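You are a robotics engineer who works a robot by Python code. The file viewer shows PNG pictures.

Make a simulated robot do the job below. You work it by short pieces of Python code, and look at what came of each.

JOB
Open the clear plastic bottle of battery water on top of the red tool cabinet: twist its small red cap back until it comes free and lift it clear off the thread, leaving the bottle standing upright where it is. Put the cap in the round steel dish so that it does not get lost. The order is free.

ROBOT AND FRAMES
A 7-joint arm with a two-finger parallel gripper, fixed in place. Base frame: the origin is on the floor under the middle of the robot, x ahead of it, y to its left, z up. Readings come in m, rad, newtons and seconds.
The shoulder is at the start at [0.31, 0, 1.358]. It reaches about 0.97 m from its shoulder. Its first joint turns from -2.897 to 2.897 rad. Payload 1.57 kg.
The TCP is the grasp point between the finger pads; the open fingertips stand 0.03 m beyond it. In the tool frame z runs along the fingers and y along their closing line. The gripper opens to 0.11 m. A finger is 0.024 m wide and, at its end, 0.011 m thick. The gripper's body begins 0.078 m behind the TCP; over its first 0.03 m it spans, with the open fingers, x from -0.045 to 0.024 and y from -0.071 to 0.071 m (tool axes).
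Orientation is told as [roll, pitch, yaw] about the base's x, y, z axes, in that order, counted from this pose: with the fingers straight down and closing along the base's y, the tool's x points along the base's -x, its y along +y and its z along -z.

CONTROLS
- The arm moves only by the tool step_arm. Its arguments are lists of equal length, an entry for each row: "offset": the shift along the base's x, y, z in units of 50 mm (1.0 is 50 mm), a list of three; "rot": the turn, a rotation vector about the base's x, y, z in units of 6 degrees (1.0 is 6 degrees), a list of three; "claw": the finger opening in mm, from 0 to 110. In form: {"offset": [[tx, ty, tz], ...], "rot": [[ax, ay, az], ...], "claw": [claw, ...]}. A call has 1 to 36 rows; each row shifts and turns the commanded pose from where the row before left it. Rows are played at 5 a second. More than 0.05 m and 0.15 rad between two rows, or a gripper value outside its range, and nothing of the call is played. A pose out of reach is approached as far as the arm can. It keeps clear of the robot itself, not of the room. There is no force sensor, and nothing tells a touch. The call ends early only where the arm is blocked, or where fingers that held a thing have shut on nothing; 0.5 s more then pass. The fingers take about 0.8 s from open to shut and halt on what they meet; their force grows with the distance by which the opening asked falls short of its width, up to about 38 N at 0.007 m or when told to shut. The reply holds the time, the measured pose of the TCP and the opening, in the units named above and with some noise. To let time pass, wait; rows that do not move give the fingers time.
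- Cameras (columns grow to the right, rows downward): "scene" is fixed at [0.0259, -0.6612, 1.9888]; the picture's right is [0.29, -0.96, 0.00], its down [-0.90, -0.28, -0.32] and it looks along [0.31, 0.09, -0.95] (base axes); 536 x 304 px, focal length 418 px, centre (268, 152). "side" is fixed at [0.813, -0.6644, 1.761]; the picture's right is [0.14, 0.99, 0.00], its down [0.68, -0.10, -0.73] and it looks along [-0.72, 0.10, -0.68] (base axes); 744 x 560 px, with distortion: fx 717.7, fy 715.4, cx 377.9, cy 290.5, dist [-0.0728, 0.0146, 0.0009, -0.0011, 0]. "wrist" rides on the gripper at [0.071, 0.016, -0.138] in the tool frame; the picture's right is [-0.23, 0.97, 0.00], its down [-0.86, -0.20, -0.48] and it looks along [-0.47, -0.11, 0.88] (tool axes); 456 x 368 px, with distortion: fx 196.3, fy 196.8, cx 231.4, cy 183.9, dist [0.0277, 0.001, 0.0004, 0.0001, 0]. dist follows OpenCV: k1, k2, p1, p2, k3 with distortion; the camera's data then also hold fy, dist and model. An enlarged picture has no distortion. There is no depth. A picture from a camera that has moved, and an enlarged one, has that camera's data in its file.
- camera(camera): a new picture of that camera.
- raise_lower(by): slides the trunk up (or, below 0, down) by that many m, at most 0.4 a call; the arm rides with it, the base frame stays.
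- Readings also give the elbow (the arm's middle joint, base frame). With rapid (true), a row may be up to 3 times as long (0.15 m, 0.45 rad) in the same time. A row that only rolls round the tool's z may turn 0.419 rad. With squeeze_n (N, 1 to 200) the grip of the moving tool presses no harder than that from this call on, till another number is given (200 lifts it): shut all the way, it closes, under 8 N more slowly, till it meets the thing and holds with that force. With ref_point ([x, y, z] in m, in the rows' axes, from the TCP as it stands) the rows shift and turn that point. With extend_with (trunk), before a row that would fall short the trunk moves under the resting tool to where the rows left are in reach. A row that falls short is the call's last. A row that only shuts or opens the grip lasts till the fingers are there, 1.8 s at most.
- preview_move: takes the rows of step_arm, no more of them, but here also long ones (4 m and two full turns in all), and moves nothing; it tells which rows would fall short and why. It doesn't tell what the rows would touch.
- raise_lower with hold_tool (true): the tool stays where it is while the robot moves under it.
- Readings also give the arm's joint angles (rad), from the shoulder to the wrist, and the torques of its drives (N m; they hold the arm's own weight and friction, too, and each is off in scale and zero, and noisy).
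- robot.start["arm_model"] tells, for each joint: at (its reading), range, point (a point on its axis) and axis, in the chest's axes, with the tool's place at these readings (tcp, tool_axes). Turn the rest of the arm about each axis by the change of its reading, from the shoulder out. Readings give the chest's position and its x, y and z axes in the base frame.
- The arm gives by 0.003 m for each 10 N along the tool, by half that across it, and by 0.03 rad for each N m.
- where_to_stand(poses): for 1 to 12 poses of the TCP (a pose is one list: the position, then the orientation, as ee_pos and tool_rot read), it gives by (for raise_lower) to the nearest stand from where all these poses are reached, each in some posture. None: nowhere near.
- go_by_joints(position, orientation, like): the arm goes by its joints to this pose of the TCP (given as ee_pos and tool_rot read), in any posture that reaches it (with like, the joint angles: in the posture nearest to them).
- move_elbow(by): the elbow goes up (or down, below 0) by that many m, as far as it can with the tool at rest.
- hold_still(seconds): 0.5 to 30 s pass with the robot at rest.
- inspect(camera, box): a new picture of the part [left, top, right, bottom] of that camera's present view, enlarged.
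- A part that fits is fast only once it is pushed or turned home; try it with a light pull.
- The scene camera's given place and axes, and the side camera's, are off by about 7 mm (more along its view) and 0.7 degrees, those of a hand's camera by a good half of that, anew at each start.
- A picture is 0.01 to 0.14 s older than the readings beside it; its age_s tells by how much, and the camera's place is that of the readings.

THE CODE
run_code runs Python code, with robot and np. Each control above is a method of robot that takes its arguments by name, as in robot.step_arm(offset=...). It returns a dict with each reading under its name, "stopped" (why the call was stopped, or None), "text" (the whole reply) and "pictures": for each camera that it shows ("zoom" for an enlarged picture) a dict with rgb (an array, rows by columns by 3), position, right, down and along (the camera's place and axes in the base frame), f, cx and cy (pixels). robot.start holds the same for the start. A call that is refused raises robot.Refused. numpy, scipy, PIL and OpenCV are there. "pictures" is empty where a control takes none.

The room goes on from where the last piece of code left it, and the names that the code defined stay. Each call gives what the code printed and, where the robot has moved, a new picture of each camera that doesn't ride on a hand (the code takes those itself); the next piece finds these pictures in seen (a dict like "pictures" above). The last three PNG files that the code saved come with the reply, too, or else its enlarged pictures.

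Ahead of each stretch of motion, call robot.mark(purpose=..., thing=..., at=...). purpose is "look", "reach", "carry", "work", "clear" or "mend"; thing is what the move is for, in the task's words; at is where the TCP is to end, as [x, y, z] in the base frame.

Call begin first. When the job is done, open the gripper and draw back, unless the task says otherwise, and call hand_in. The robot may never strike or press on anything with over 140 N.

Request:
begin()

```text
The code runs in /workdir/runs/start0.
t: 0.0
ee_pos: [0.3251, -0.3621, 1.4124]
tool_rot: [-0.001, -0.001, -0.001]
opening: 0.1098
joint angles: [0.468, 2.044, 1.042, 1.946, -2.224, -1.824, -2.632]
joint torques: [-0.07, 13.45, -4.93, -3.06, 0.21, 0.2, 0.01]
elbow: [0.5913, -0.1797, 1.548]
trunk travel left (down, up): [-0.533, 0.077]
chest position: [0.3108, -0.0014, 1.3577]
chest axes: [[1.0, 0.0004, -0.0004], [-0.0004, 1.0, 0.0005], [0.0004, -0.0005, 1.0]]
at 0 s; pictures: scene, side
```

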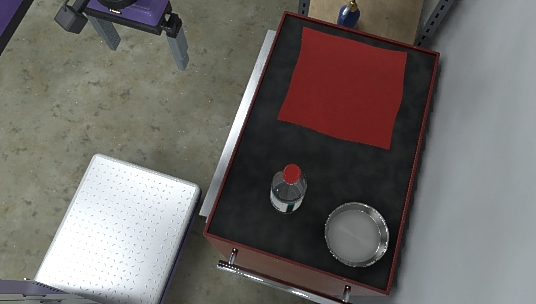

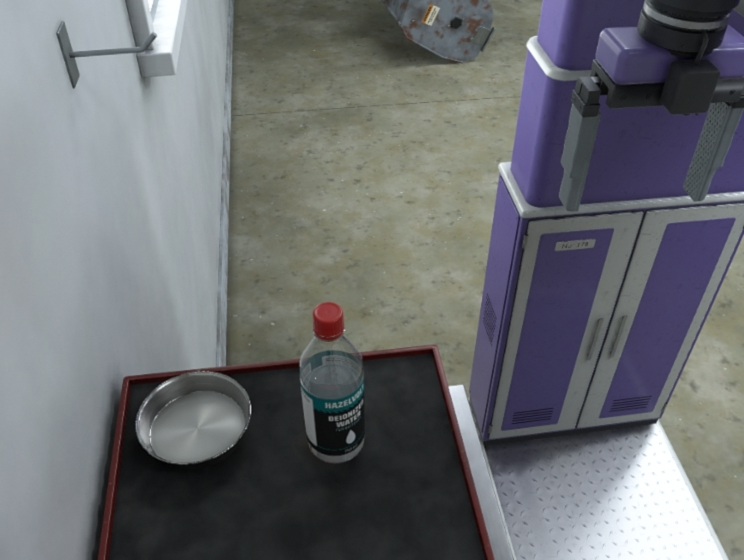

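```python
from PIL import Image
import cv2
s=robot.start
print({k:v for k,v in s.items() if k not in('pictures',)})
for k,p in s['pictures'].items():
    print(k,{a:b for a,b in p.items() if a!='rgb'})
z1=robot.inspect(camera='side',box=[260,290,400,480])
z2=robot.inspect(camera='scene',box=[250,150,330,225])
z3=robot.camera(camera='wrist')
for n,z in (('a',z1),('b',z2),('c',z3)):
    for k,p in z['pictures'].items():
        print(k,p['rgb'].shape,{a:b for a,b in p.items() if a!='rgb'})
        Image.fromarray(p['rgb']).save(n+'.png')
```

```text
{'stopped': None, 'text': 't: 0.0\nee_pos: [0.3251, -0.3621, 1.4124]\ntool_rot: [-0.001, -0.001, -0.001]\nopening: 0.1098\njoint angles: [0.468, 2.044, 1.042, 1.946, -2.224, -1.824, -2.632]\njoint torques: [-0.07, 13.45, -4.93, -3.06, 0.21, 0.2, 0.01]\nelbow: [0.5913, -0.1797, 1.548]\ntrunk travel left (down, up): [-0.533, 0.077]\nchest position: [0.3108, -0.0014, 1.3577]\nchest axes: [[1.0, 0.0004, -0.0004], [-0.0004, 1.0, 0.0005], [0.0004, -0.0005, 1.0]]', 't': 0.0, 'ee_pos': [0.3251, -0.3621, 1.4124], 'tool_rot': [-0.001, -0.001, -0.001], 'opening': 0.1098, 'joint angles': [0.468, 2.044, 1.042, 1.946, -2.224, -1.824, -2.632], 'joint torques': [-0.07, 13.45, -4.93, -3.06, 0.21, 0.2, 0.01], 'elbow': [0.5913, -0.1797, 1.548], 'trunk travel left (down, up)': [-0.533, 0.077], 'chest position': [0.3108, -0.0014, 1.3577], 'chest axes': [[1.0, 0.0004, -0.0004], [-0.0004, 1.0, 0.0005], [0.0004, -0.0005, 1.0]], 'arm_model': {'at': [0.46792, 2.04378, 1.04179, 1.94639, -2.22442, -1.82439, -2.63143], 'range': [[-2.86234, 2.86234], [-1.46608, 2.16421], [-2.56563, 2.56563], [0.03491, 2.56563], [-2.86234, 2.86234], [-2.00713, 2.00713], [-3.00197, 3.00197]], 'point': [[-0.0006, 0.0007, 0.1009], [-0.0006, 0.0007, 0.0009], [0.0903, -0.0453, 0.0531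], [0.2799, -0.1778, 0.1921], [0.2082, -0.2525, 0.2416], [0.0138, -0.3613, 0.2993], [0.0139, -0.3614, 0.2293]], 'axis': [[0.0004, -0.0005, -1.0], [-0.4511, -0.8925, 0.0002], [0.7943, -0.4013, 0.4561], [0.1237, -0.6282, -0.7681], [-0.8447, -0.4729, 0.2508], [-0.4886, 0.8725, -0.0007], [0.0005, -0.0005, -1.0]], 'slides': [False, False, False, False, False, False, False], 'tcp': [0.0139, -0.3614, 0.0563], 'tool_axes': [[-1.0, -0.0003, -0.0005], [-0.0003, 1.0, -0.0005], [0.0005, -0.0005, -1.0]]}}
scene {'position': array([ 0.0259, -0.6612,  1.9888]), 'right': array([ 0.2942, -0.9557,  0.    ]), 'down': array([-0.9049, -0.2786, -0.3217]), 'along': array([ 0.3074,  0.0946, -0.9468]), 'f': 417.6, 'cx': 268.0, 'cy': 152.0, 'age_s': 0.093}
wrist {'position': array([ 0.2545, -0.3467,  1.5514]), 'right': array([0.2275, 0.9738, 0.0022]), 'down': array([ 0.8549, -0.2008,  0.4785]), 'along': array([ 0.4663, -0.1069, -0.8781]), 'f': 196.3, 'cx': 231.4, 'cy': 183.9, 'fy': 196.8, 'dist': array([0.0277, 0.001 , 0.0004, 0.0001, 0.    ]), 'model': 'radial', 'age_s': 0.024}
side {'position': array([ 0.813 , -0.6644,  1.761 ]), 'right': array([0.1438, 0.9896, 0.    ]), 'down': array([ 0.6774, -0.0984, -0.729 ]), 'along': array([-0.7214,  0.1048, -0.6845]), 'f': 717.7, 'cx': 377.9, 'cy': 290.5, 'fy': 715.4, 'dist': array([-0.0728,  0.0146,  0.0009, -0.0011,  0.    ]), 'model': 'radial', 'age_s': 0.099}
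zoom (564, 744, 3) {'position': array([ 0.813 , -0.6644,  1.761 ]), 'right': array([0.1438, 0.9896, 0.    ]), 'down': array([ 0.6774, -0.0984, -0.729 ]), 'along': array([-0.7214,  0.1048, -0.6845]), 'f': 2112.9, 'cx': 513.6, 'cy': 1.4, 'age_s': 0.099}
zoom (304, 536, 3) {'position': array([ 0.0259, -0.6612,  1.9888]), 'right': array([ 0.2942, -0.9557,  0.    ]), 'down': array([-0.9049, -0.2786, -0.3217]), 'along': array([ 0.3074,  0.0946, -0.9468]), 'f': 1692.7, 'cx': 178.8, 'cy': 8.1, 'age_s': 0.093}
wrist (368, 456, 3) {'position': array([ 0.2545, -0.3467,  1.5514]), 'right': array([0.2275, 0.9738, 0.0022]), 'down': array([ 0.8549, -0.2008,  0.4785]), 'along': array([ 0.4663, -0.1069, -0.8781]), 'f': 196.3, 'cx': 231.4, 'cy': 183.9, 'fy': 196.8, 'dist': array([0.0277, 0.001 , 0.0004, 0.0001, 0.    ]), 'model': 'radial', 'age_s': 0.024}
at 0 s; pictures: a.png, b.png, c.png
```

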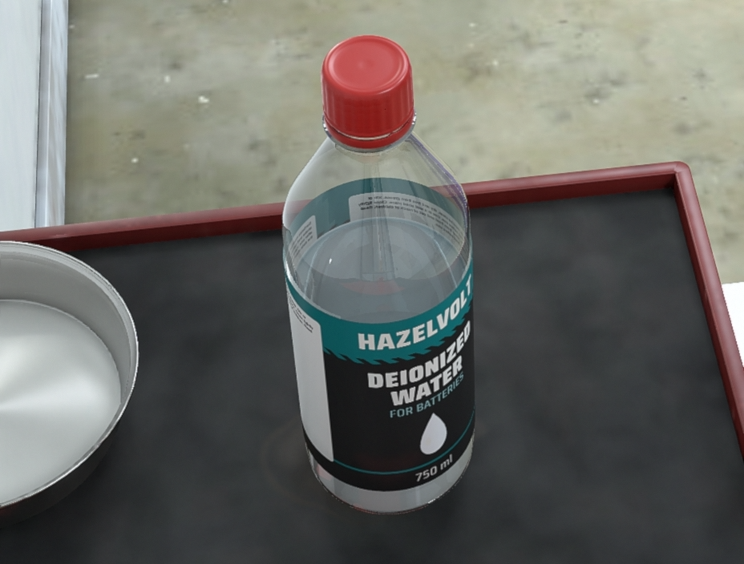

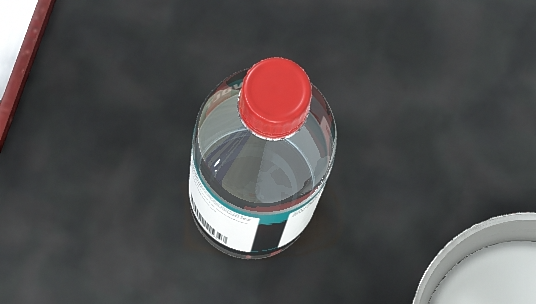

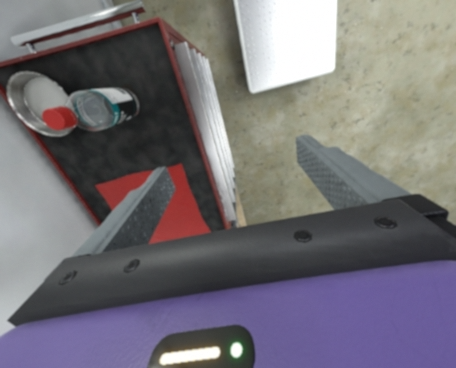

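```python
def ray(p,u,v):
    fy=p.get('fy',p['f'])
    if 'dist' in p:
        K=np.array([[p['f'],0,p['cx']],[0,fy,p['cy']],[0,0,1]])
        x,y=cv2.undistortPoints(np.array([[[u,v]]],float),K,np.array(p['dist']))[0,0]
    else:
        x,y=(u-p['cx'])/p['f'],(v-p['cy'])/fy
    d=x*np.array(p['right'])+y*np.array(p['down'])+np.array(p['along'])
    return np.array(p['position']),d/np.linalg.norm(d)
def tri(*rays):
    A=np.zeros((3,3));b=np.zeros(3)
    for o,d in rays:
        M=np.eye(3)-np.outer(d,d);A+=M;b+=M@o
    x=np.linalg.solve(A,b)
    return x,[np.linalg.norm(np.cross(x-o,d)) for o,d in rays]
def onz(p,u,v,z):
    o,d=ray(p,u,v);return o+d*(z-o[2])/d[2]
def proj(p,X):
    X=np.atleast_2d(X)-np.array(p['position'])
    c=np.stack([X@np.array(p['right']),X@np.array(p['down']),X@np.array(p['along'])],1)
    K=np.array([[p['f'],0,p['cx']],[0,p.get('fy',p['f']),p['cy']],[0,0,1]])
    return cv2.projectPoints(c,np.zeros(3),np.zeros(3),K,np.array(p.get('dist',np.zeros(5))))[0][:,0]
A=z1['pictures']['zoom'];B=z2['pictures']['zoom'];W=z3['pictures']['wrist']
print('cap',tri(ray(A,366,63),ray(B,275.5,89)))
SC=s['pictures']['scene'];SI=s['pictures']['side']
print('corner',tri(ray(SC,205,233),ray(SI,437,346)))
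print('corner2',tri(ray(SC,389,293),ray(SI,124,377)))
zs=robot.inspect(camera='side',box=[120,355,270,475])['pictures']['zoom']
zc=robot.inspect(camera='scene',box=[310,195,405,275])['pictures']['zoom']
zw=robot.inspect(camera='wrist',box=[0,55,150,155])['pictures']['zoom']
for n,p in (('a',zs),('b',zc),('c',zw)):
    Image.fromarray(p['rgb']).save(n+'.png'); print({a:b for a,b in p.items() if a!='rgb'})
```

```text
cap (array([ 0.25423104, -0.63907957,  1.20688928]), [np.float64(0.00043246969981493397), np.float64(0.0004324696998149719)])
corner (array([ 0.11405009, -0.47468721,  0.97246357]), [np.float64(0.0004592776571350287), np.float64(0.0004592776571351602)])
corner2 (array([ 0.10986293, -0.92845491,  0.97288214]), [np.float64(0.0011803522533680641), np.float64(0.0011803522533683159)])
{'position': array([ 0.813 , -0.6644,  1.761 ]), 'right': array([0.1438, 0.9896, 0.    ]), 'down': array([ 0.6774, -0.0984, -0.729 ]), 'along': array([-0.7214,  0.1048, -0.6845]), 'f': 3306.8, 'cx': 1222.3, 'cy': -298.7, 'age_s': 0.099}
{'position': array([ 0.0259, -0.6612,  1.9888]), 'right': array([ 0.2942, -0.9557,  0.    ]), 'down': array([-0.9049, -0.2786, -0.3217]), 'along': array([ 0.3074,  0.0946, -0.9468]), 'f': 1586.9, 'cx': -72.1, 'cy': -163.4, 'age_s': 0.093}
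{'position': array([ 0.2545, -0.3467,  1.5514]), 'right': array([0.2275, 0.9738, 0.0022]), 'down': array([ 0.8549, -0.2008,  0.4785]), 'along': array([ 0.4663, -0.1069, -0.8781]), 'f': 626.4, 'cx': 711.7, 'cy': 432.8, 'age_s': 0.024}
at 0 s; pictures: a.png, b.png, c.png
```

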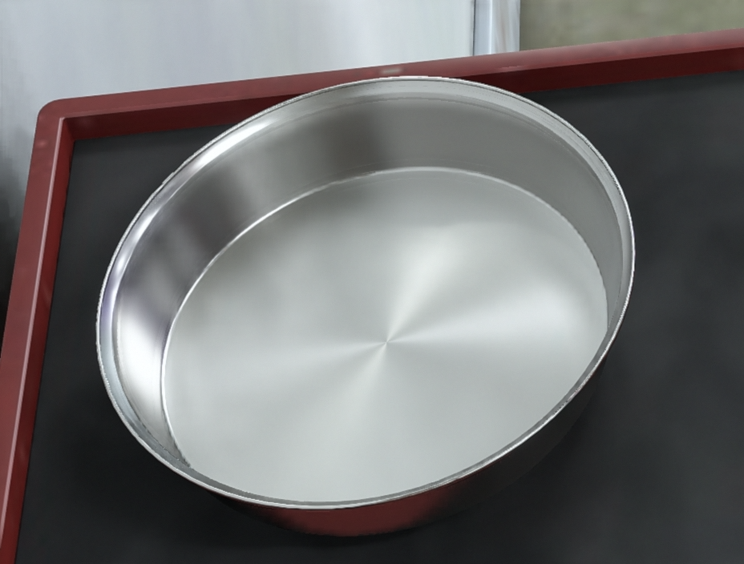

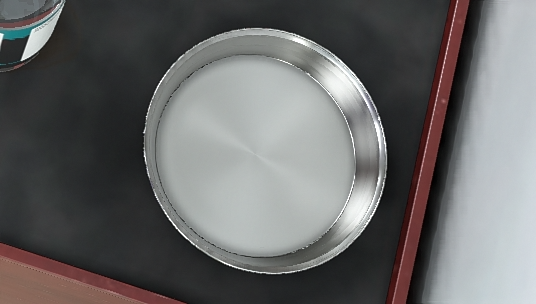

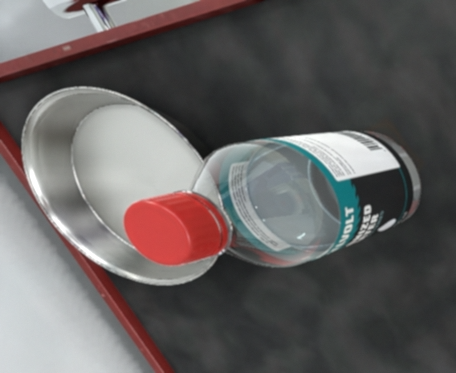

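```python
print('dish',tri(ray(zs,387,343),ray(zc,256,156)))
print('cap3',tri(ray(A,366,63),ray(B,275.5,89),ray(zw,157,231)))
c1=robot.inspect(camera='side',box=[290,290,370,370])['pictures']['zoom']
c2=robot.inspect(camera='side',box=[540,20,744,220])['pictures']['zoom']
c3=robot.inspect(camera='scene',box=[50,0,210,90])['pictures']['zoom']
for n,p in (('a',c1),('b',c2),('c',c3)):
    Image.fromarray(p['rgb']).save(n+'.png'); print({a:b for a,b in p.items() if a in('f','cx','cy')})
p0=np.array(s['ee_pos'])
tgt=np.array([0.2542,-0.6391,1.27])
for ang in (-240,-270,-300,-330):
    n=20
    r=robot.preview_move(offset=[list((tgt-p0)/0.05/n)]*n,rot=[[0,0,ang/6/n]]*n,claw=[70]*n)
    print(ang,r['text'])
```

```text
dish (array([ 0.21332317, -0.82154566,  0.97009305]), [np.float64(0.00014776399958702822), np.float64(0.00014776399958724525)])
cap3 (array([ 0.25325801, -0.64042451,  1.21044543]), [np.float64(0.0036359628244010825), np.float64(0.0008172210069863967), np.float64(0.0040412142272453246)])
{'f': 5038.1, 'cx': 708.5, 'cy': 3.5}
{'f': 1937.3, 'cx': -334.3, 'cy': 756.2}
{'f': 1399.0, 'cx': 730.3, 'cy': 509.2}
-240 every row is in reach
-270 every row is in reach
-300 every row is in reach
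-330 would fall short: row 19, 20 (row 19: joint 7 at its end (1 is at the shoulder); short by 0.009 m and 0.175 rad; another posture of the arm reaches the last pose; with extend_with the robot looks for a place from which the rows are in reach)
at 0 s; pictures: scene, side, a.png, b.png, c.png
```

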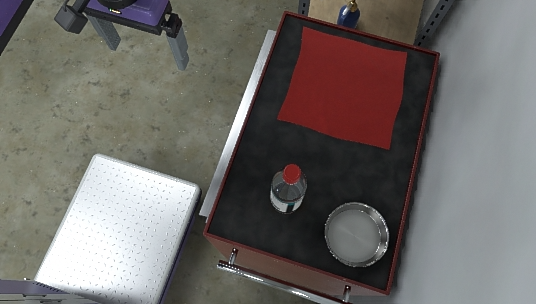

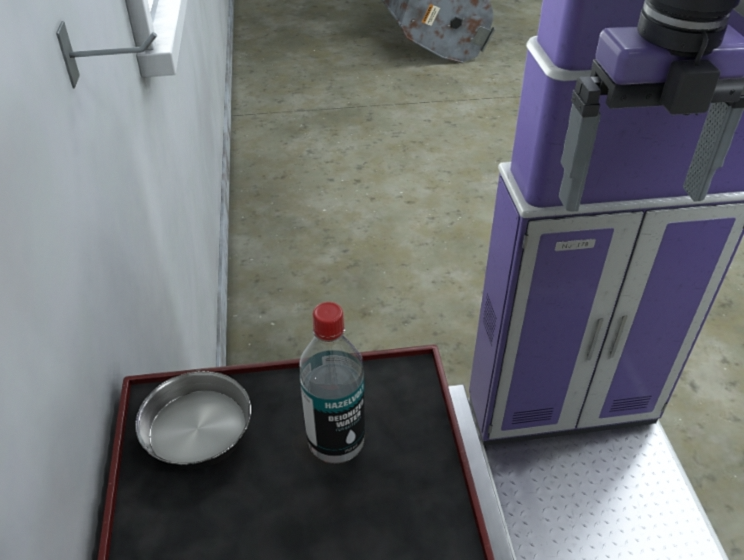

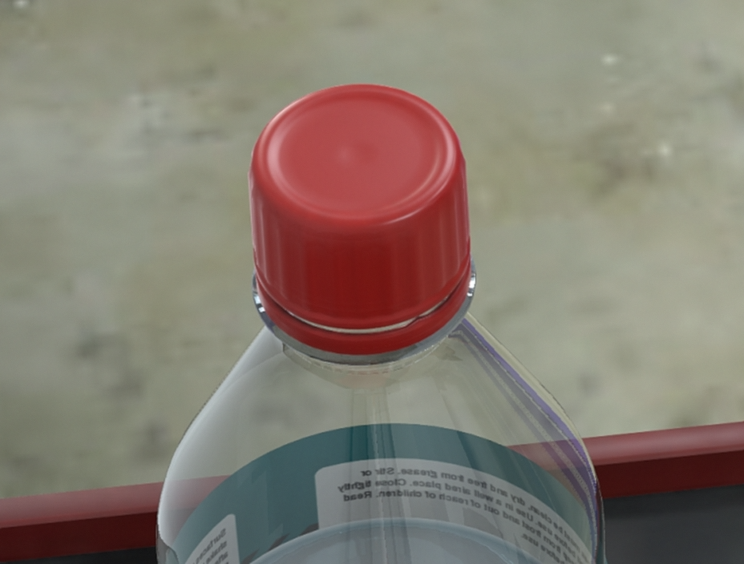

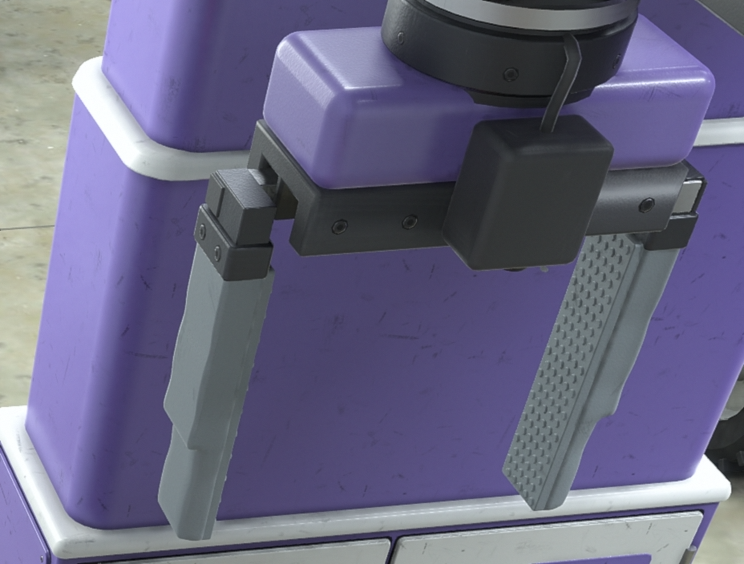

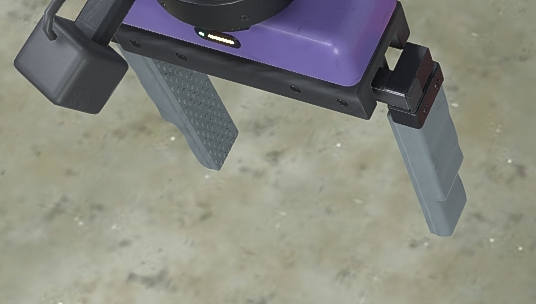

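```python
from scipy.spatial.transform import Rotation as Rot
R0=np.diag([-1.,1,-1])
def toolR(rpy): return Rot.from_euler('xyz',rpy).as_matrix()@R0
def tips(r):
    R=toolR(r['tool_rot']);p=np.array(r['ee_pos']);h=r['opening']/2
    return [np.array([p+R@np.array([x,sg*(h+y),0.03]) for x,y in((-.012,0),(.012,0),(.012,.011),(-.012,.011))]) for sg in(1,-1)]
def circ(c,r,n=72):
    t=np.linspace(0,2*np.pi,n);return np.array(c)+np.stack([r*np.cos(t),r*np.sin(t),0*t],1)
def over(p,polys,name,k=1):
    im=cv2.resize(p['rgb'].copy(),None,fx=k,fy=k,interpolation=cv2.INTER_CUBIC)
    for P in polys:
        q=proj(p,P)*k+(k-1)/2
        cv2.polylines(im,[np.round(q*16).astype(np.int32)],True,(0,255,0),1,cv2.LINE_AA,4)
    Image.fromarray(im).save(name)
cap=tri(ray(c1,355,154),ray(B,275.5,89))[0];print(cap)
over(c1,[circ(cap,.0168),circ(cap-[0,0,.022],.0168)],'a.png')
over(c2,tips(s),'b.png');over(c3,tips(s),'c.png',2)
```

```text
[ 0.25439862 -0.63921504  1.20630261]
at 0 s; pictures: a.png, b.png, c.png
```

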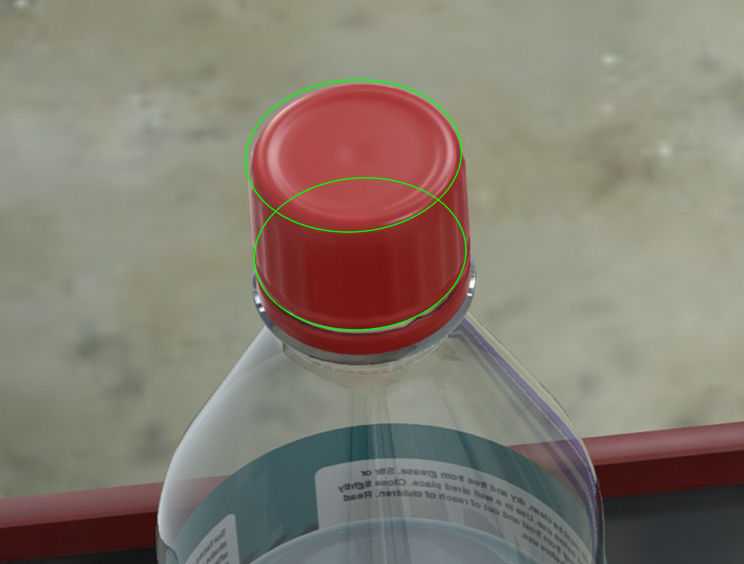

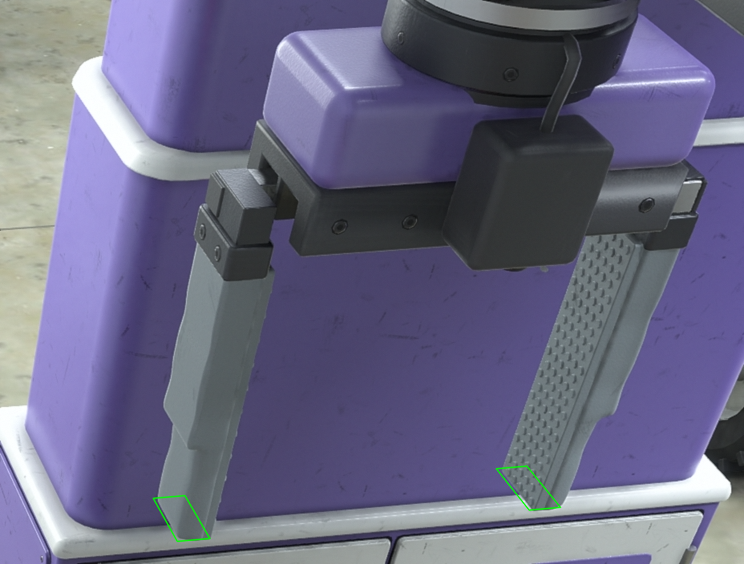

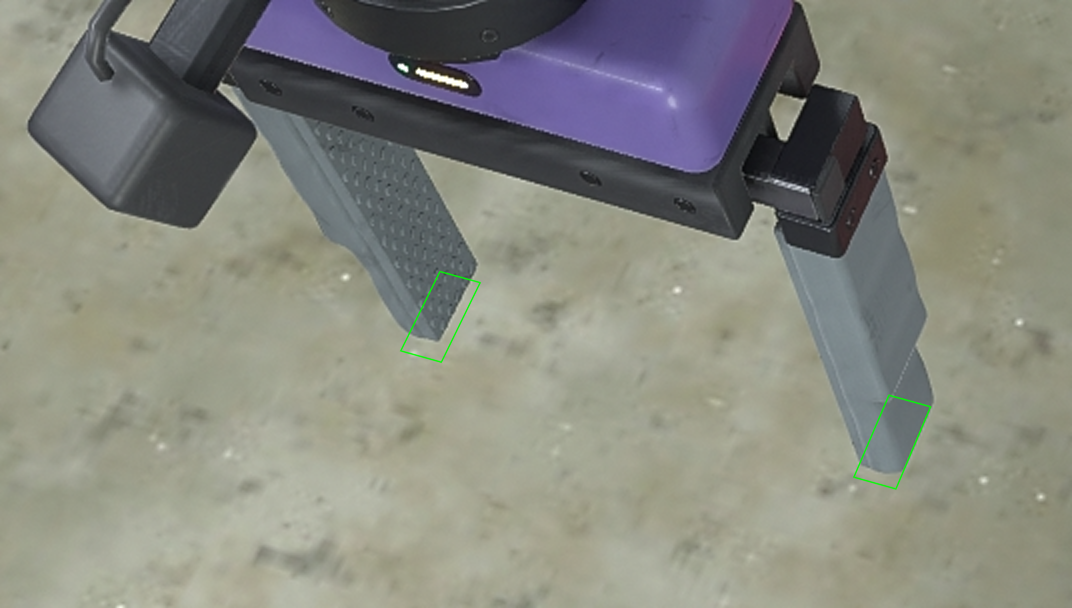

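```python
def show(r): print({k:r[k] for k in('stopped','t','ee_pos','tool_rot','opening','joint angles','joint torques','chest position')})
hover=np.array([0.254,-0.6395,1.256])
n=36
t=np.linspace(0,1,n+1)
P0=p0;P1=np.array([hover[0],hover[1],1.39]);P2=hover
Pm=np.array([hover[0],hover[1],1.33])
path=((1-t)**3)[:,None]*P0+(3*t*(1-t)**2)[:,None]*(P0+(P1-P0)*0.7)+(3*t*t*(1-t))[:,None]*Pm+(t**3)[:,None]*P2
off=(np.diff(path,axis=0)/0.05).tolist()
rot=[[0,0,-300/6/n]]*n
claw=[max(62,110-4*(i+1)) for i in range(n)]
print(robot.preview_move(offset=off,rot=rot,claw=claw)['text'])
robot.mark(purpose='reach',thing='red cap of the battery water bottle',at=[0.254,-0.6395,1.219])
r1=robot.step_arm(offset=off,rot=rot,claw=claw);show(r1)
cmd=hover.copy();yaw=-300
w1=robot.camera(camera='wrist')['pictures']['wrist']
wz1=robot.inspect(camera='wrist',box=[171,80,291,180])['pictures']['zoom']
sz1=robot.inspect(camera='side',box=[265,235,395,355])['pictures']['zoom']
over(wz1,tips(r1)+[circ(cap,.0168)],'a.png',2);over(sz1,tips(r1)+[circ(cap,.0168)],'b.png');over(w1,[],'c.png',2)
```

```text
every row is in reach
{'stopped': None, 't': 8.4, 'ee_pos': [0.2536, -0.6401, 1.2565], 'tool_rot': [0.002, -0.005, 1.046], 'opening': 0.0615, 'joint angles': [1.152, 1.702, 1.358, 1.082, -1.59, -1.822, 2.986], 'joint torques': [-0.03, 23.22, -5.86, 2.1, 0.18, 0.29, 0.04], 'chest position': [0.3112, -0.0011, 1.3584]}
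at 8 s; pictures: scene, side, a.png, b.png, c.png
```

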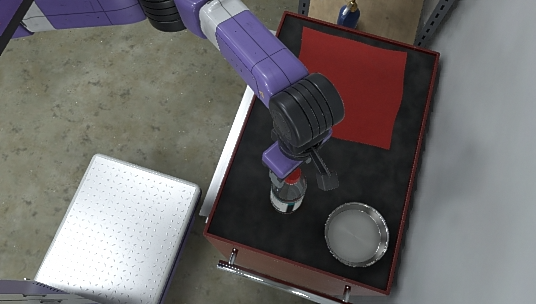

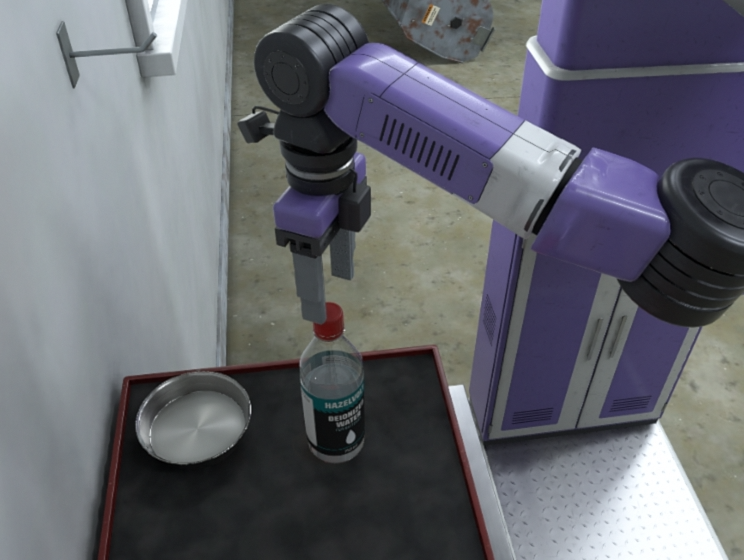

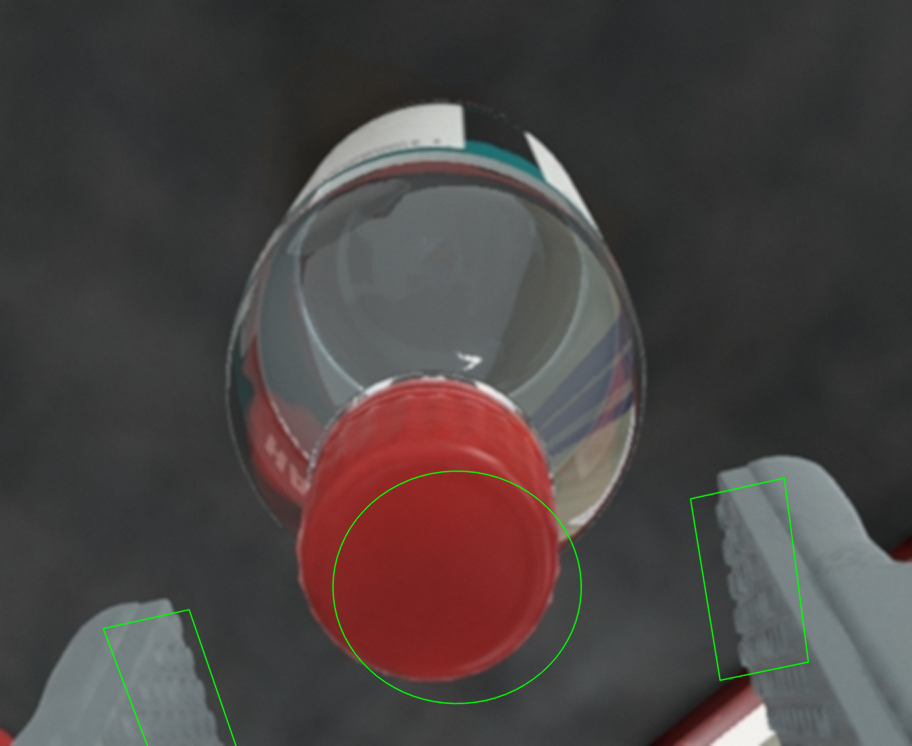

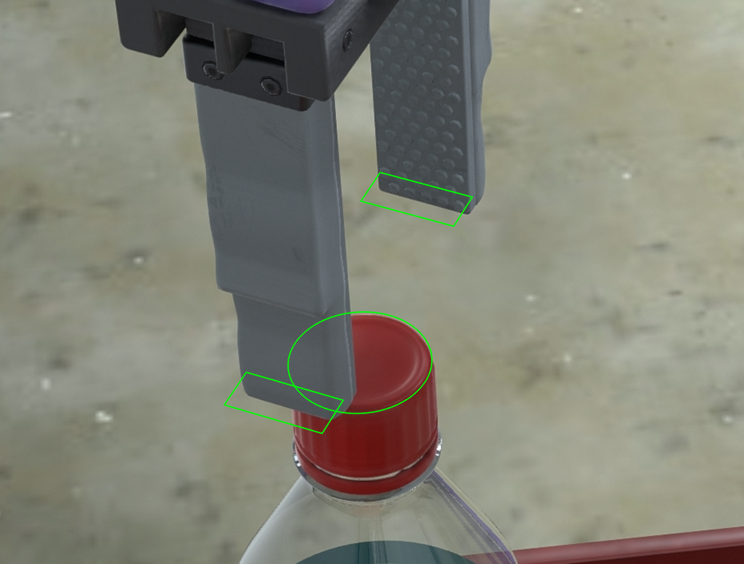

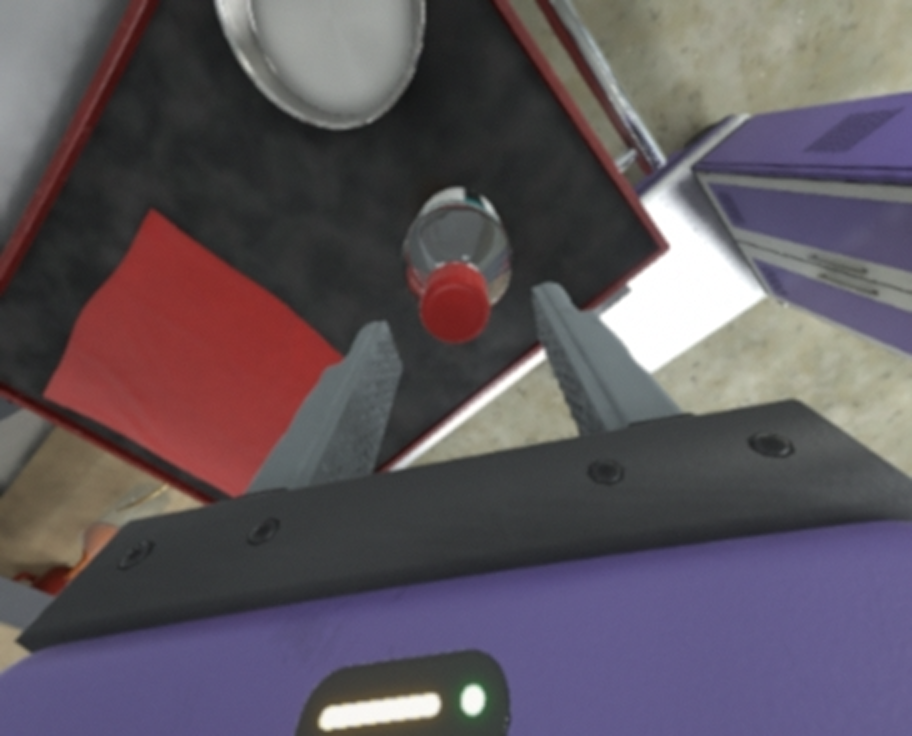

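```python
wz2=robot.inspect(camera='wrist',box=[165,110,305,220])['pictures']['zoom']
sz2=robot.inspect(camera='side',box=[290,255,370,345])['pictures']['zoom']
over(wz2,[],'a.png',2);over(sz2,[],'b.png');over(W,tips(s),'c.png',3)
rs=[robot.camera(camera='wrist') for i in range(8)]
print(rs[0].keys());print(rs[0]['text'])
print(np.array([r['pictures']['wrist']['position'] for r in rs]))
```

```text
dict_keys(['stopped', 'text', 'taken', 'pictures'])
taken
[[ 0.2033 -0.6939  1.3933]
 [ 0.2033 -0.6939  1.3933]
 [ 0.2033 -0.6939  1.3933]
 [ 0.2033 -0.6939  1.3933]
 [ 0.2033 -0.6939  1.3933]
 [ 0.2033 -0.6939  1.3933]
 [ 0.2033 -0.6939  1.3933]
 [ 0.2033 -0.6939  1.3933]]
at 8 s; pictures: a.png, b.png, c.png
```

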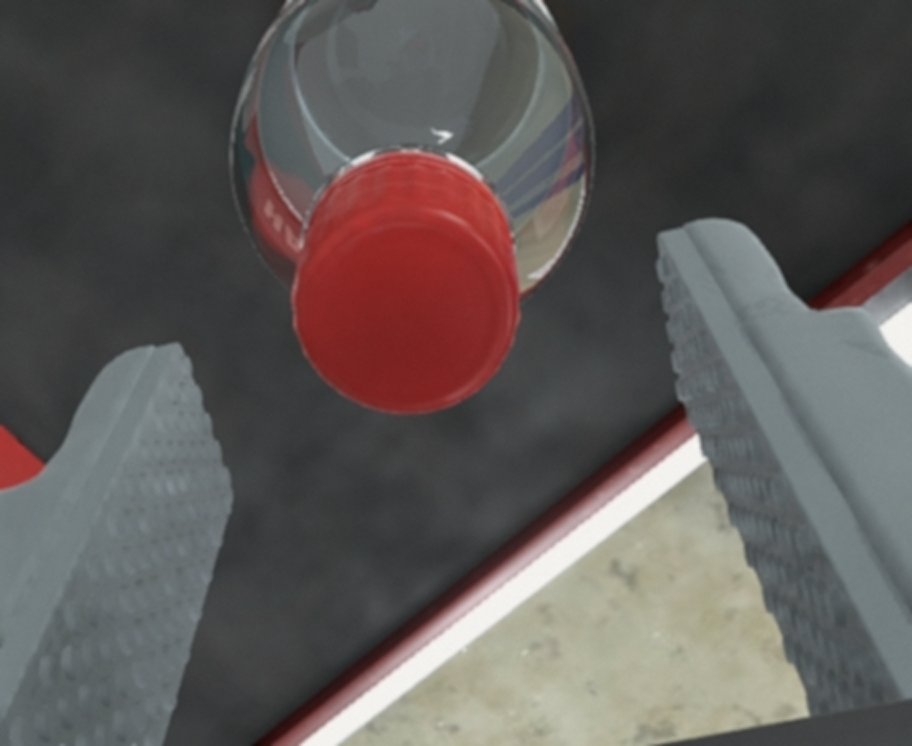

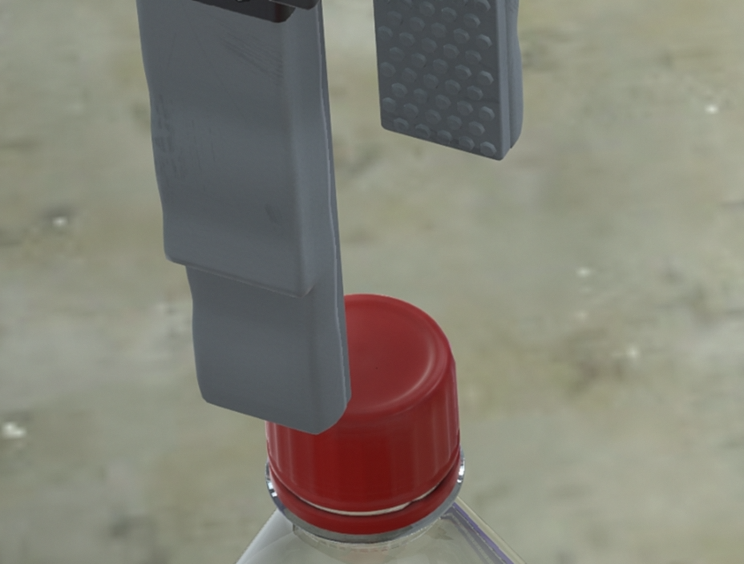

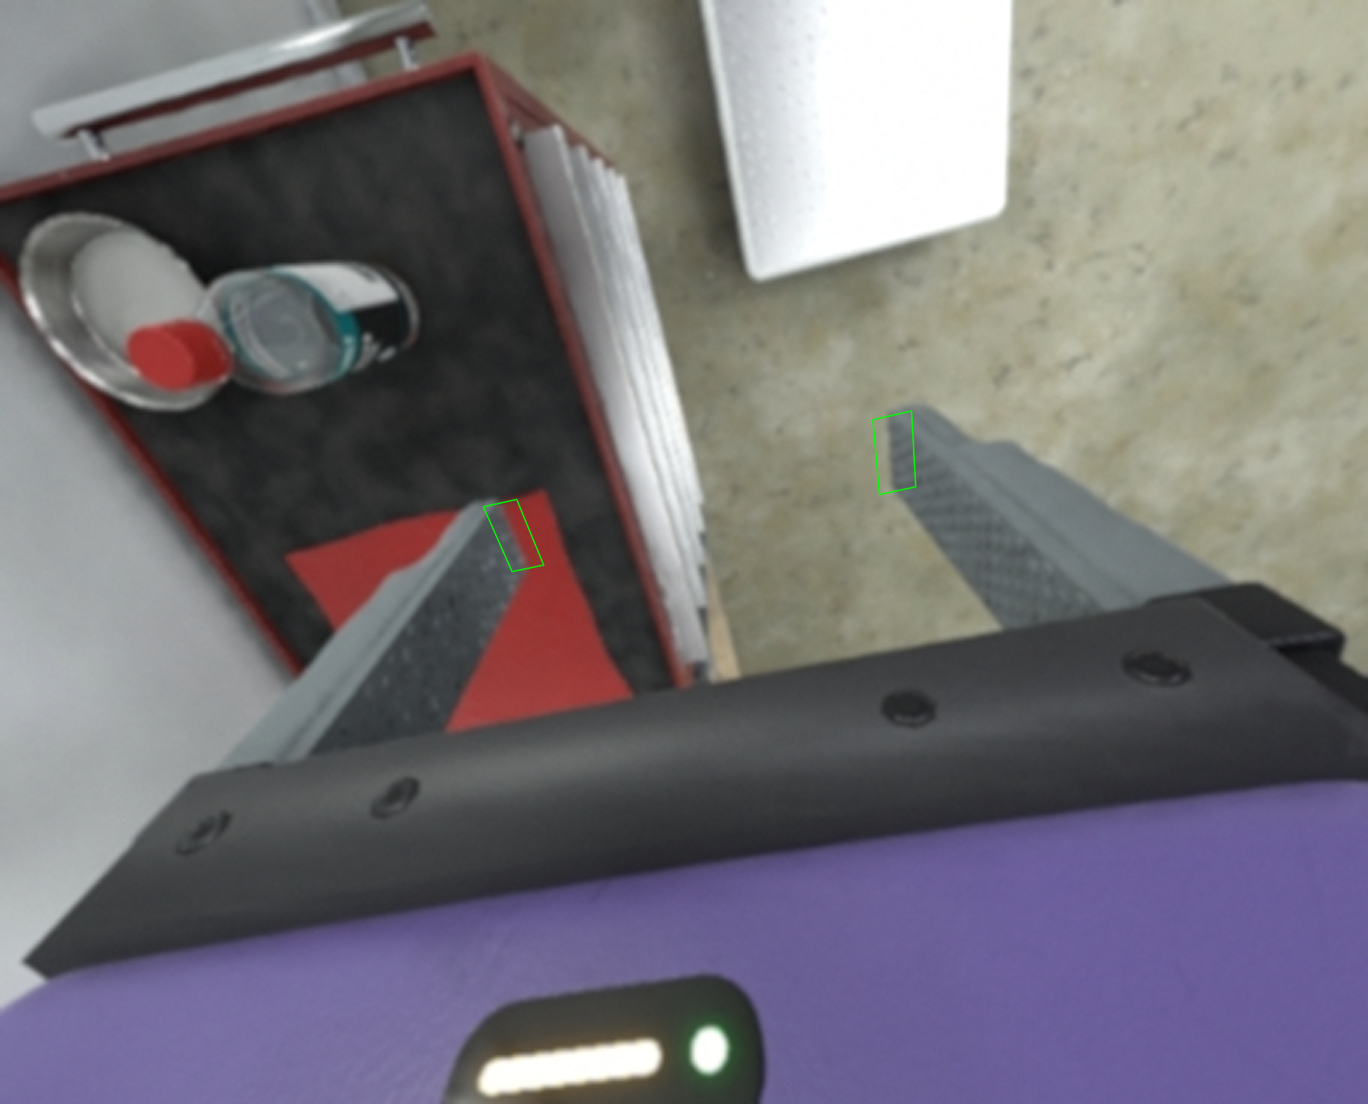

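```python
from scipy.optimize import least_squares
def adj(p,d):
    M=np.stack([p['right'],p['down'],p['along']],1)
    q=dict(p);q['position']=np.array(p['position'])+M@d[:3]
    M2=M@Rot.from_rotvec(d[3:]).as_matrix()
    q['right'],q['down'],q['along']=M2.T;return q
def k_(uv,k): return (np.array(uv,float)-(k-1)/2)/k
CI={'scene':0,'side':1,'wrist':2}
fobs=[('wrist',wz2,r1,1,-1,k_((180,342),2),1.5),('wrist',wz2,r1,-1,-1,k_((231,497),2),2.5),('wrist',wz2,r1,1,1,k_((658,233),2),1.5),('wrist',wz2,r1,-1,1,k_((681,397),2),4),
('wrist',W,s,1,-1,k_((500,500),3),1),('wrist',W,s,-1,-1,k_((526,570),3),1),('wrist',W,s,1,1,k_((888,412),3),1),('wrist',W,s,-1,1,k_((893,489),3),1),
('side',sz2,r1,1,1,(381,127),3),('side',sz2,r1,-1,1,(502,161),3),('side',sz2,r1,-1,-1,(351,399),4),
('side',c2,s,1,1,(502,471),3),('side',c2,s,-1,1,(533,510),3),('side',c2,s,-1,-1,(212,538),3),
('scene',c3,s,1,1,k_((438,341),2),2),('scene',c3,s,-1,1,k_((477,268),2),2),('scene',c3,s,1,-1,k_((859,463),2),2)]
pobs=[(0,'side',c1,(356,154),2),(0,'scene',B,(275.5,89),1.5),(0,'wrist',zw,(157,231),2.5),(0,'wrist',wz2,k_((406.5,311),2),1.5),
(1,'side',zs,(387,343),2),(1,'scene',zc,(256,156),1.5),
(2,'side',A,(688,163),3),(2,'scene',SC,(204,233),1),(2,'wrist',W,k_((479,53),3),1),(2,'wrist',w1,k_((668,246),2),1),
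(3,'scene',SC,(390,149),1),(3,'wrist',W,k_((286,555),3),1),(3,'wrist',w1,k_((152,208),2),1),
(4,'scene',SC,(278,119),1),(4,'wrist',W,k_((546,489),3),1),
(5,'scene',SC,(407,52),1),(5,'wrist',w1,k_((45,394),2),1)]
pts0=[tri(*[ray(o[2],*o[3]) for o in pobs if o[0]==i])[0] for i in range(6)]
def res(x):
    D=x[:18].reshape(3,6);a,dl,tz=x[18:21];P=x[21:].reshape(-1,3);o=[]
    for c,p,r,sx,sy,uv,sg in fobs:
        X=np.array(r['ee_pos'])+toolR(r['tool_rot'])@np.array([sx*a,sy*(r['opening']/2+dl),tz])
        o+=list((proj(adj(p,D[CI[c]]),X)[0]-uv)/sg)
    for i,c,p,uv,sg in pobs: o+=list((proj(adj(p,D[CI[c]]),P[i])[0]-uv)/sg)
    for i,f in enumerate((1,1,.6)): o+=list(D[i]/(f*np.array([.004,.004,.007,.007,.007,.007])))
    o+=[(a-.0115)/.001,(dl-.002)/.002,(tz-.03)/.001]
    return np.array(o)
x0=np.r_[np.zeros(18),.0115,.002,.03,np.ravel(pts0)]
sol=least_squares(res,x0,x_scale=.001)
np.set_printoptions(precision=4,suppress=True,linewidth=150)
D=sol.x[:18].reshape(3,6);print(D,sol.x[18:21]);print(sol.x[21:].reshape(-1,3));print(np.round(sol.fun,1))
print(np.sqrt(np.diag(np.linalg.inv(sol.jac.T@sol.jac)))[21:27])
```

```text
[[ 0.0001  0.0014 -0.0018  0.0004  0.0029 -0.0123]
 [-0.0008 -0.0016 -0.0068 -0.0042 -0.0033 -0.0032]
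 [-0.0003  0.0007  0.0097  0.0008  0.001   0.0026]] [0.0118 0.0012 0.0298]
[[ 0.2556 -0.6428  1.2051]
 [ 0.2167 -0.8273  0.9677]
 [ 0.1121 -0.478   0.9667]
 [ 0.467  -0.8628  0.9578]
 [ 0.4605 -0.558   0.9515]
 [ 0.7681 -0.8476  0.9585]]
[-1.2  0.7 -0.1 -0.  -0.7  1.1  0.1  0.6  0.9 -1.2  1.9 -1.8  0.  -1.1  0.3 -0.6  0.3  0.   0.3 -0.3 -0.1  0.1  0.1 -0.6  0.4  0.  -0.6 -0.  -0.1
  0.6 -0.1 -0.6 -0.4  0.7 -0.2  0.1  0.5 -0.5 -0.   0.1  0.7 -0.   0.  -0.   0.   0.  -0.7  0.6 -0.   0.2 -0.2 -0.6  0.4  1.2 -0.3 -0.2  0.1 -0.
 -0.2 -0.2 -0.   0.1  0.   0.1  0.2  0.1  0.1  0.2  0.   0.4 -0.3  0.1  0.4 -1.8 -0.2 -0.4 -1.  -0.6 -0.5 -0.5 -0.1  0.3  2.3  0.2  0.2  0.6  0.3
 -0.4 -0.2]
[0.0004 0.0003 0.0011 0.0014 0.0011 0.0025]
at 8 s; pictures: none, as the robot has not moved
```

```python
cap=sol.x[21:24].copy();dish=sol.x[24:27].copy()
g=np.array([0.2558,-0.6425,1.2170])
robot.mark(purpose='reach',thing='red cap of the battery water bottle',at=g.tolist())
d=g-cmd
off=[[d[0]*a/.05,d[1]*a/.05,d[2]*b/.05] for a,b in((.5,.3),(.4,.3),(.1,.25),(0,.15))]
r2=robot.step_arm(offset=off,rot=[[0,0,2/6/4]]*4,claw=[58,54,50,46]);show(r2)
cmd=g.copy();yaw+=2
def look(r,capc=None):
    capc=cap if capc is None else capc
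    w=robot.inspect(camera='wrist',box=[165,100,305,220])['pictures']['zoom']
    sd=robot.inspect(camera='side',box=[285,275,375,365])['pictures']['zoom']
    sb=robot.inspect(camera='side',box=[260,290,400,480])['pictures']['zoom']
    ax=np.array([r['ee_pos'][0],r['ee_pos'][1],capc[2]-.002])
    over(adj(w,D[2]),[circ(ax,.0168)],'a.png',2);over(adj(sd,D[1]),[],'b.png');over(sb,[],'c.png')
    return w,sd,sb
L2=look(r2)
```

```text
{'stopped': None, 't': 9.8, 'ee_pos': [0.2556, -0.6427, 1.2179], 'tool_rot': [0.001, -0.003, 1.085], 'opening': 0.0462, 'joint angles': [1.138, 1.655, 1.398, 1.11, -1.571, -1.766, 2.943], 'joint torques': [0.56, 23.68, -5.32, 1.7, 0.22, 0.36, 0.03], 'chest position': [0.3107, -0.0015, 1.3581]}
at 10 s; pictures: scene, side, a.png, b.png, c.png
```

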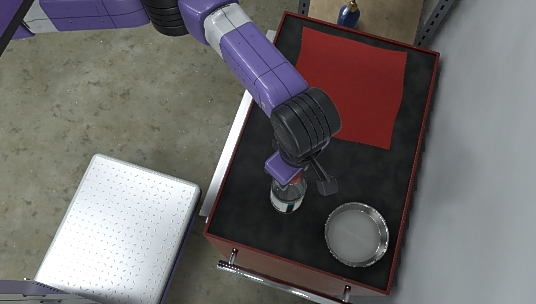

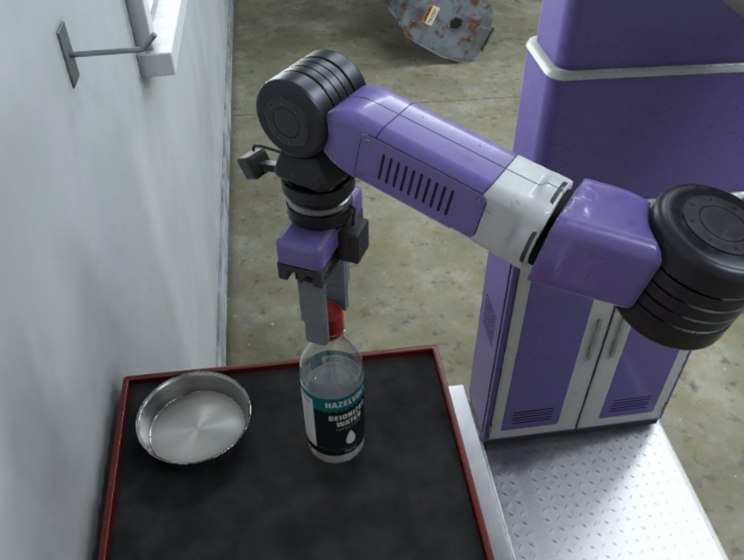

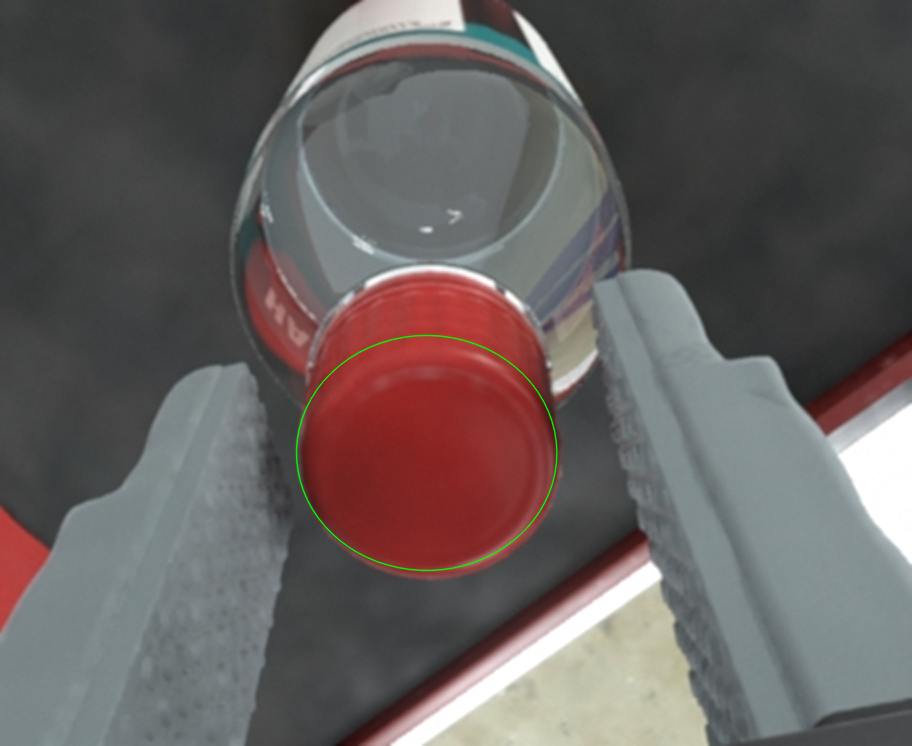

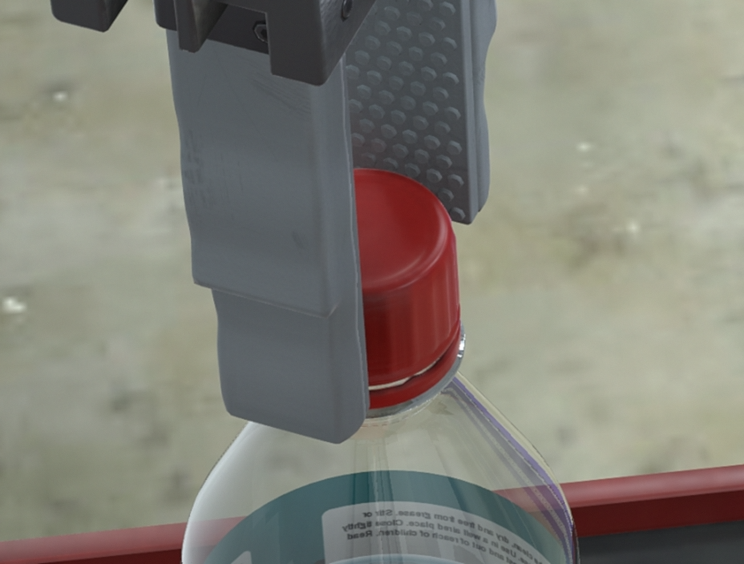

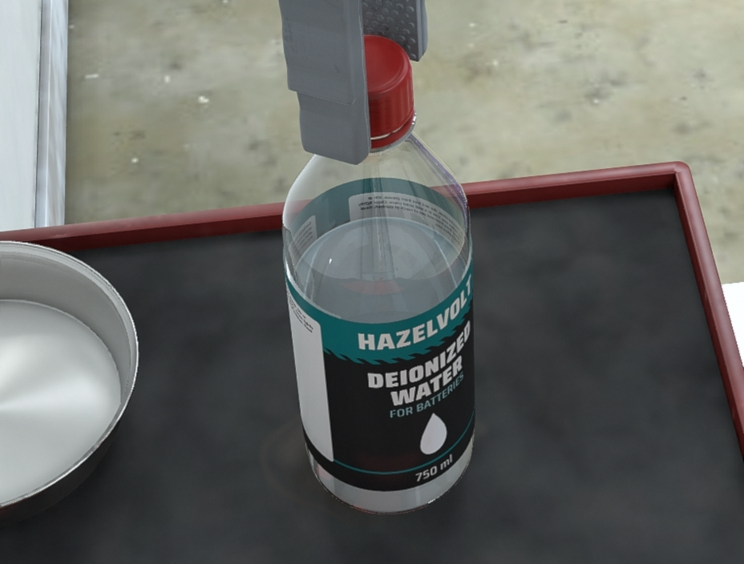

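```python
def rows(offs_m,yaws_deg,claws,**kw):
    global cmd,yaw
    o=np.array(offs_m,float)
    r=robot.step_arm(offset=(o/.05).tolist(),rot=[[0,0,a/6] for a in yaws_deg],claw=list(claws),**kw)
    cmd=cmd+o.sum(0);yaw+=sum(yaws_deg);show(r);print('cmd',cmd,yaw);return r
r3=rows([[.0002,.0005,0],[0,0,0]],[0,0],[40,0])
robot.mark(purpose='work',thing='red cap of the battery water bottle',at=(cmd-[0,0,.001]).tolist())
r4=rows([[0,0,-.003],[0,0,-.003],[0,0,0],[0,0,0],[0,0,0]],[0,0,5,7,8],[0]*5)
L4=look(r4)
```

```text
{'stopped': None, 't': 10.8, 'ee_pos': [0.2569, -0.6413, 1.2174], 'tool_rot': [0.002, -0.003, 1.085], 'opening': 0.0331, 'joint angles': [1.136, 1.655, 1.395, 1.11, -1.573, -1.766, 2.944], 'joint torques': [0.75, 23.06, -5.15, 1.96, 0.17, 0.1, 0.0], 'chest position': [0.3107, -0.0015, 1.3581]}
cmd [ 0.256 -0.642  1.217] -298
{'stopped': None, 't': 12.2, 'ee_pos': [0.2551, -0.6402, 1.2181], 'tool_rot': [0.005, -0.002, 1.429], 'opening': 0.0331, 'joint angles': [1.133, 1.655, 1.4, 1.119, -1.576, -1.758, 2.594], 'joint torques': [-0.37, 16.81, -1.97, 1.99, 0.6, 0.34, -0.14], 'chest position': [0.3101, -0.001, 1.3589]}
cmd [ 0.256 -0.642  1.211] -278
at 12 s; pictures: scene, side, a.png, b.png, c.png
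```

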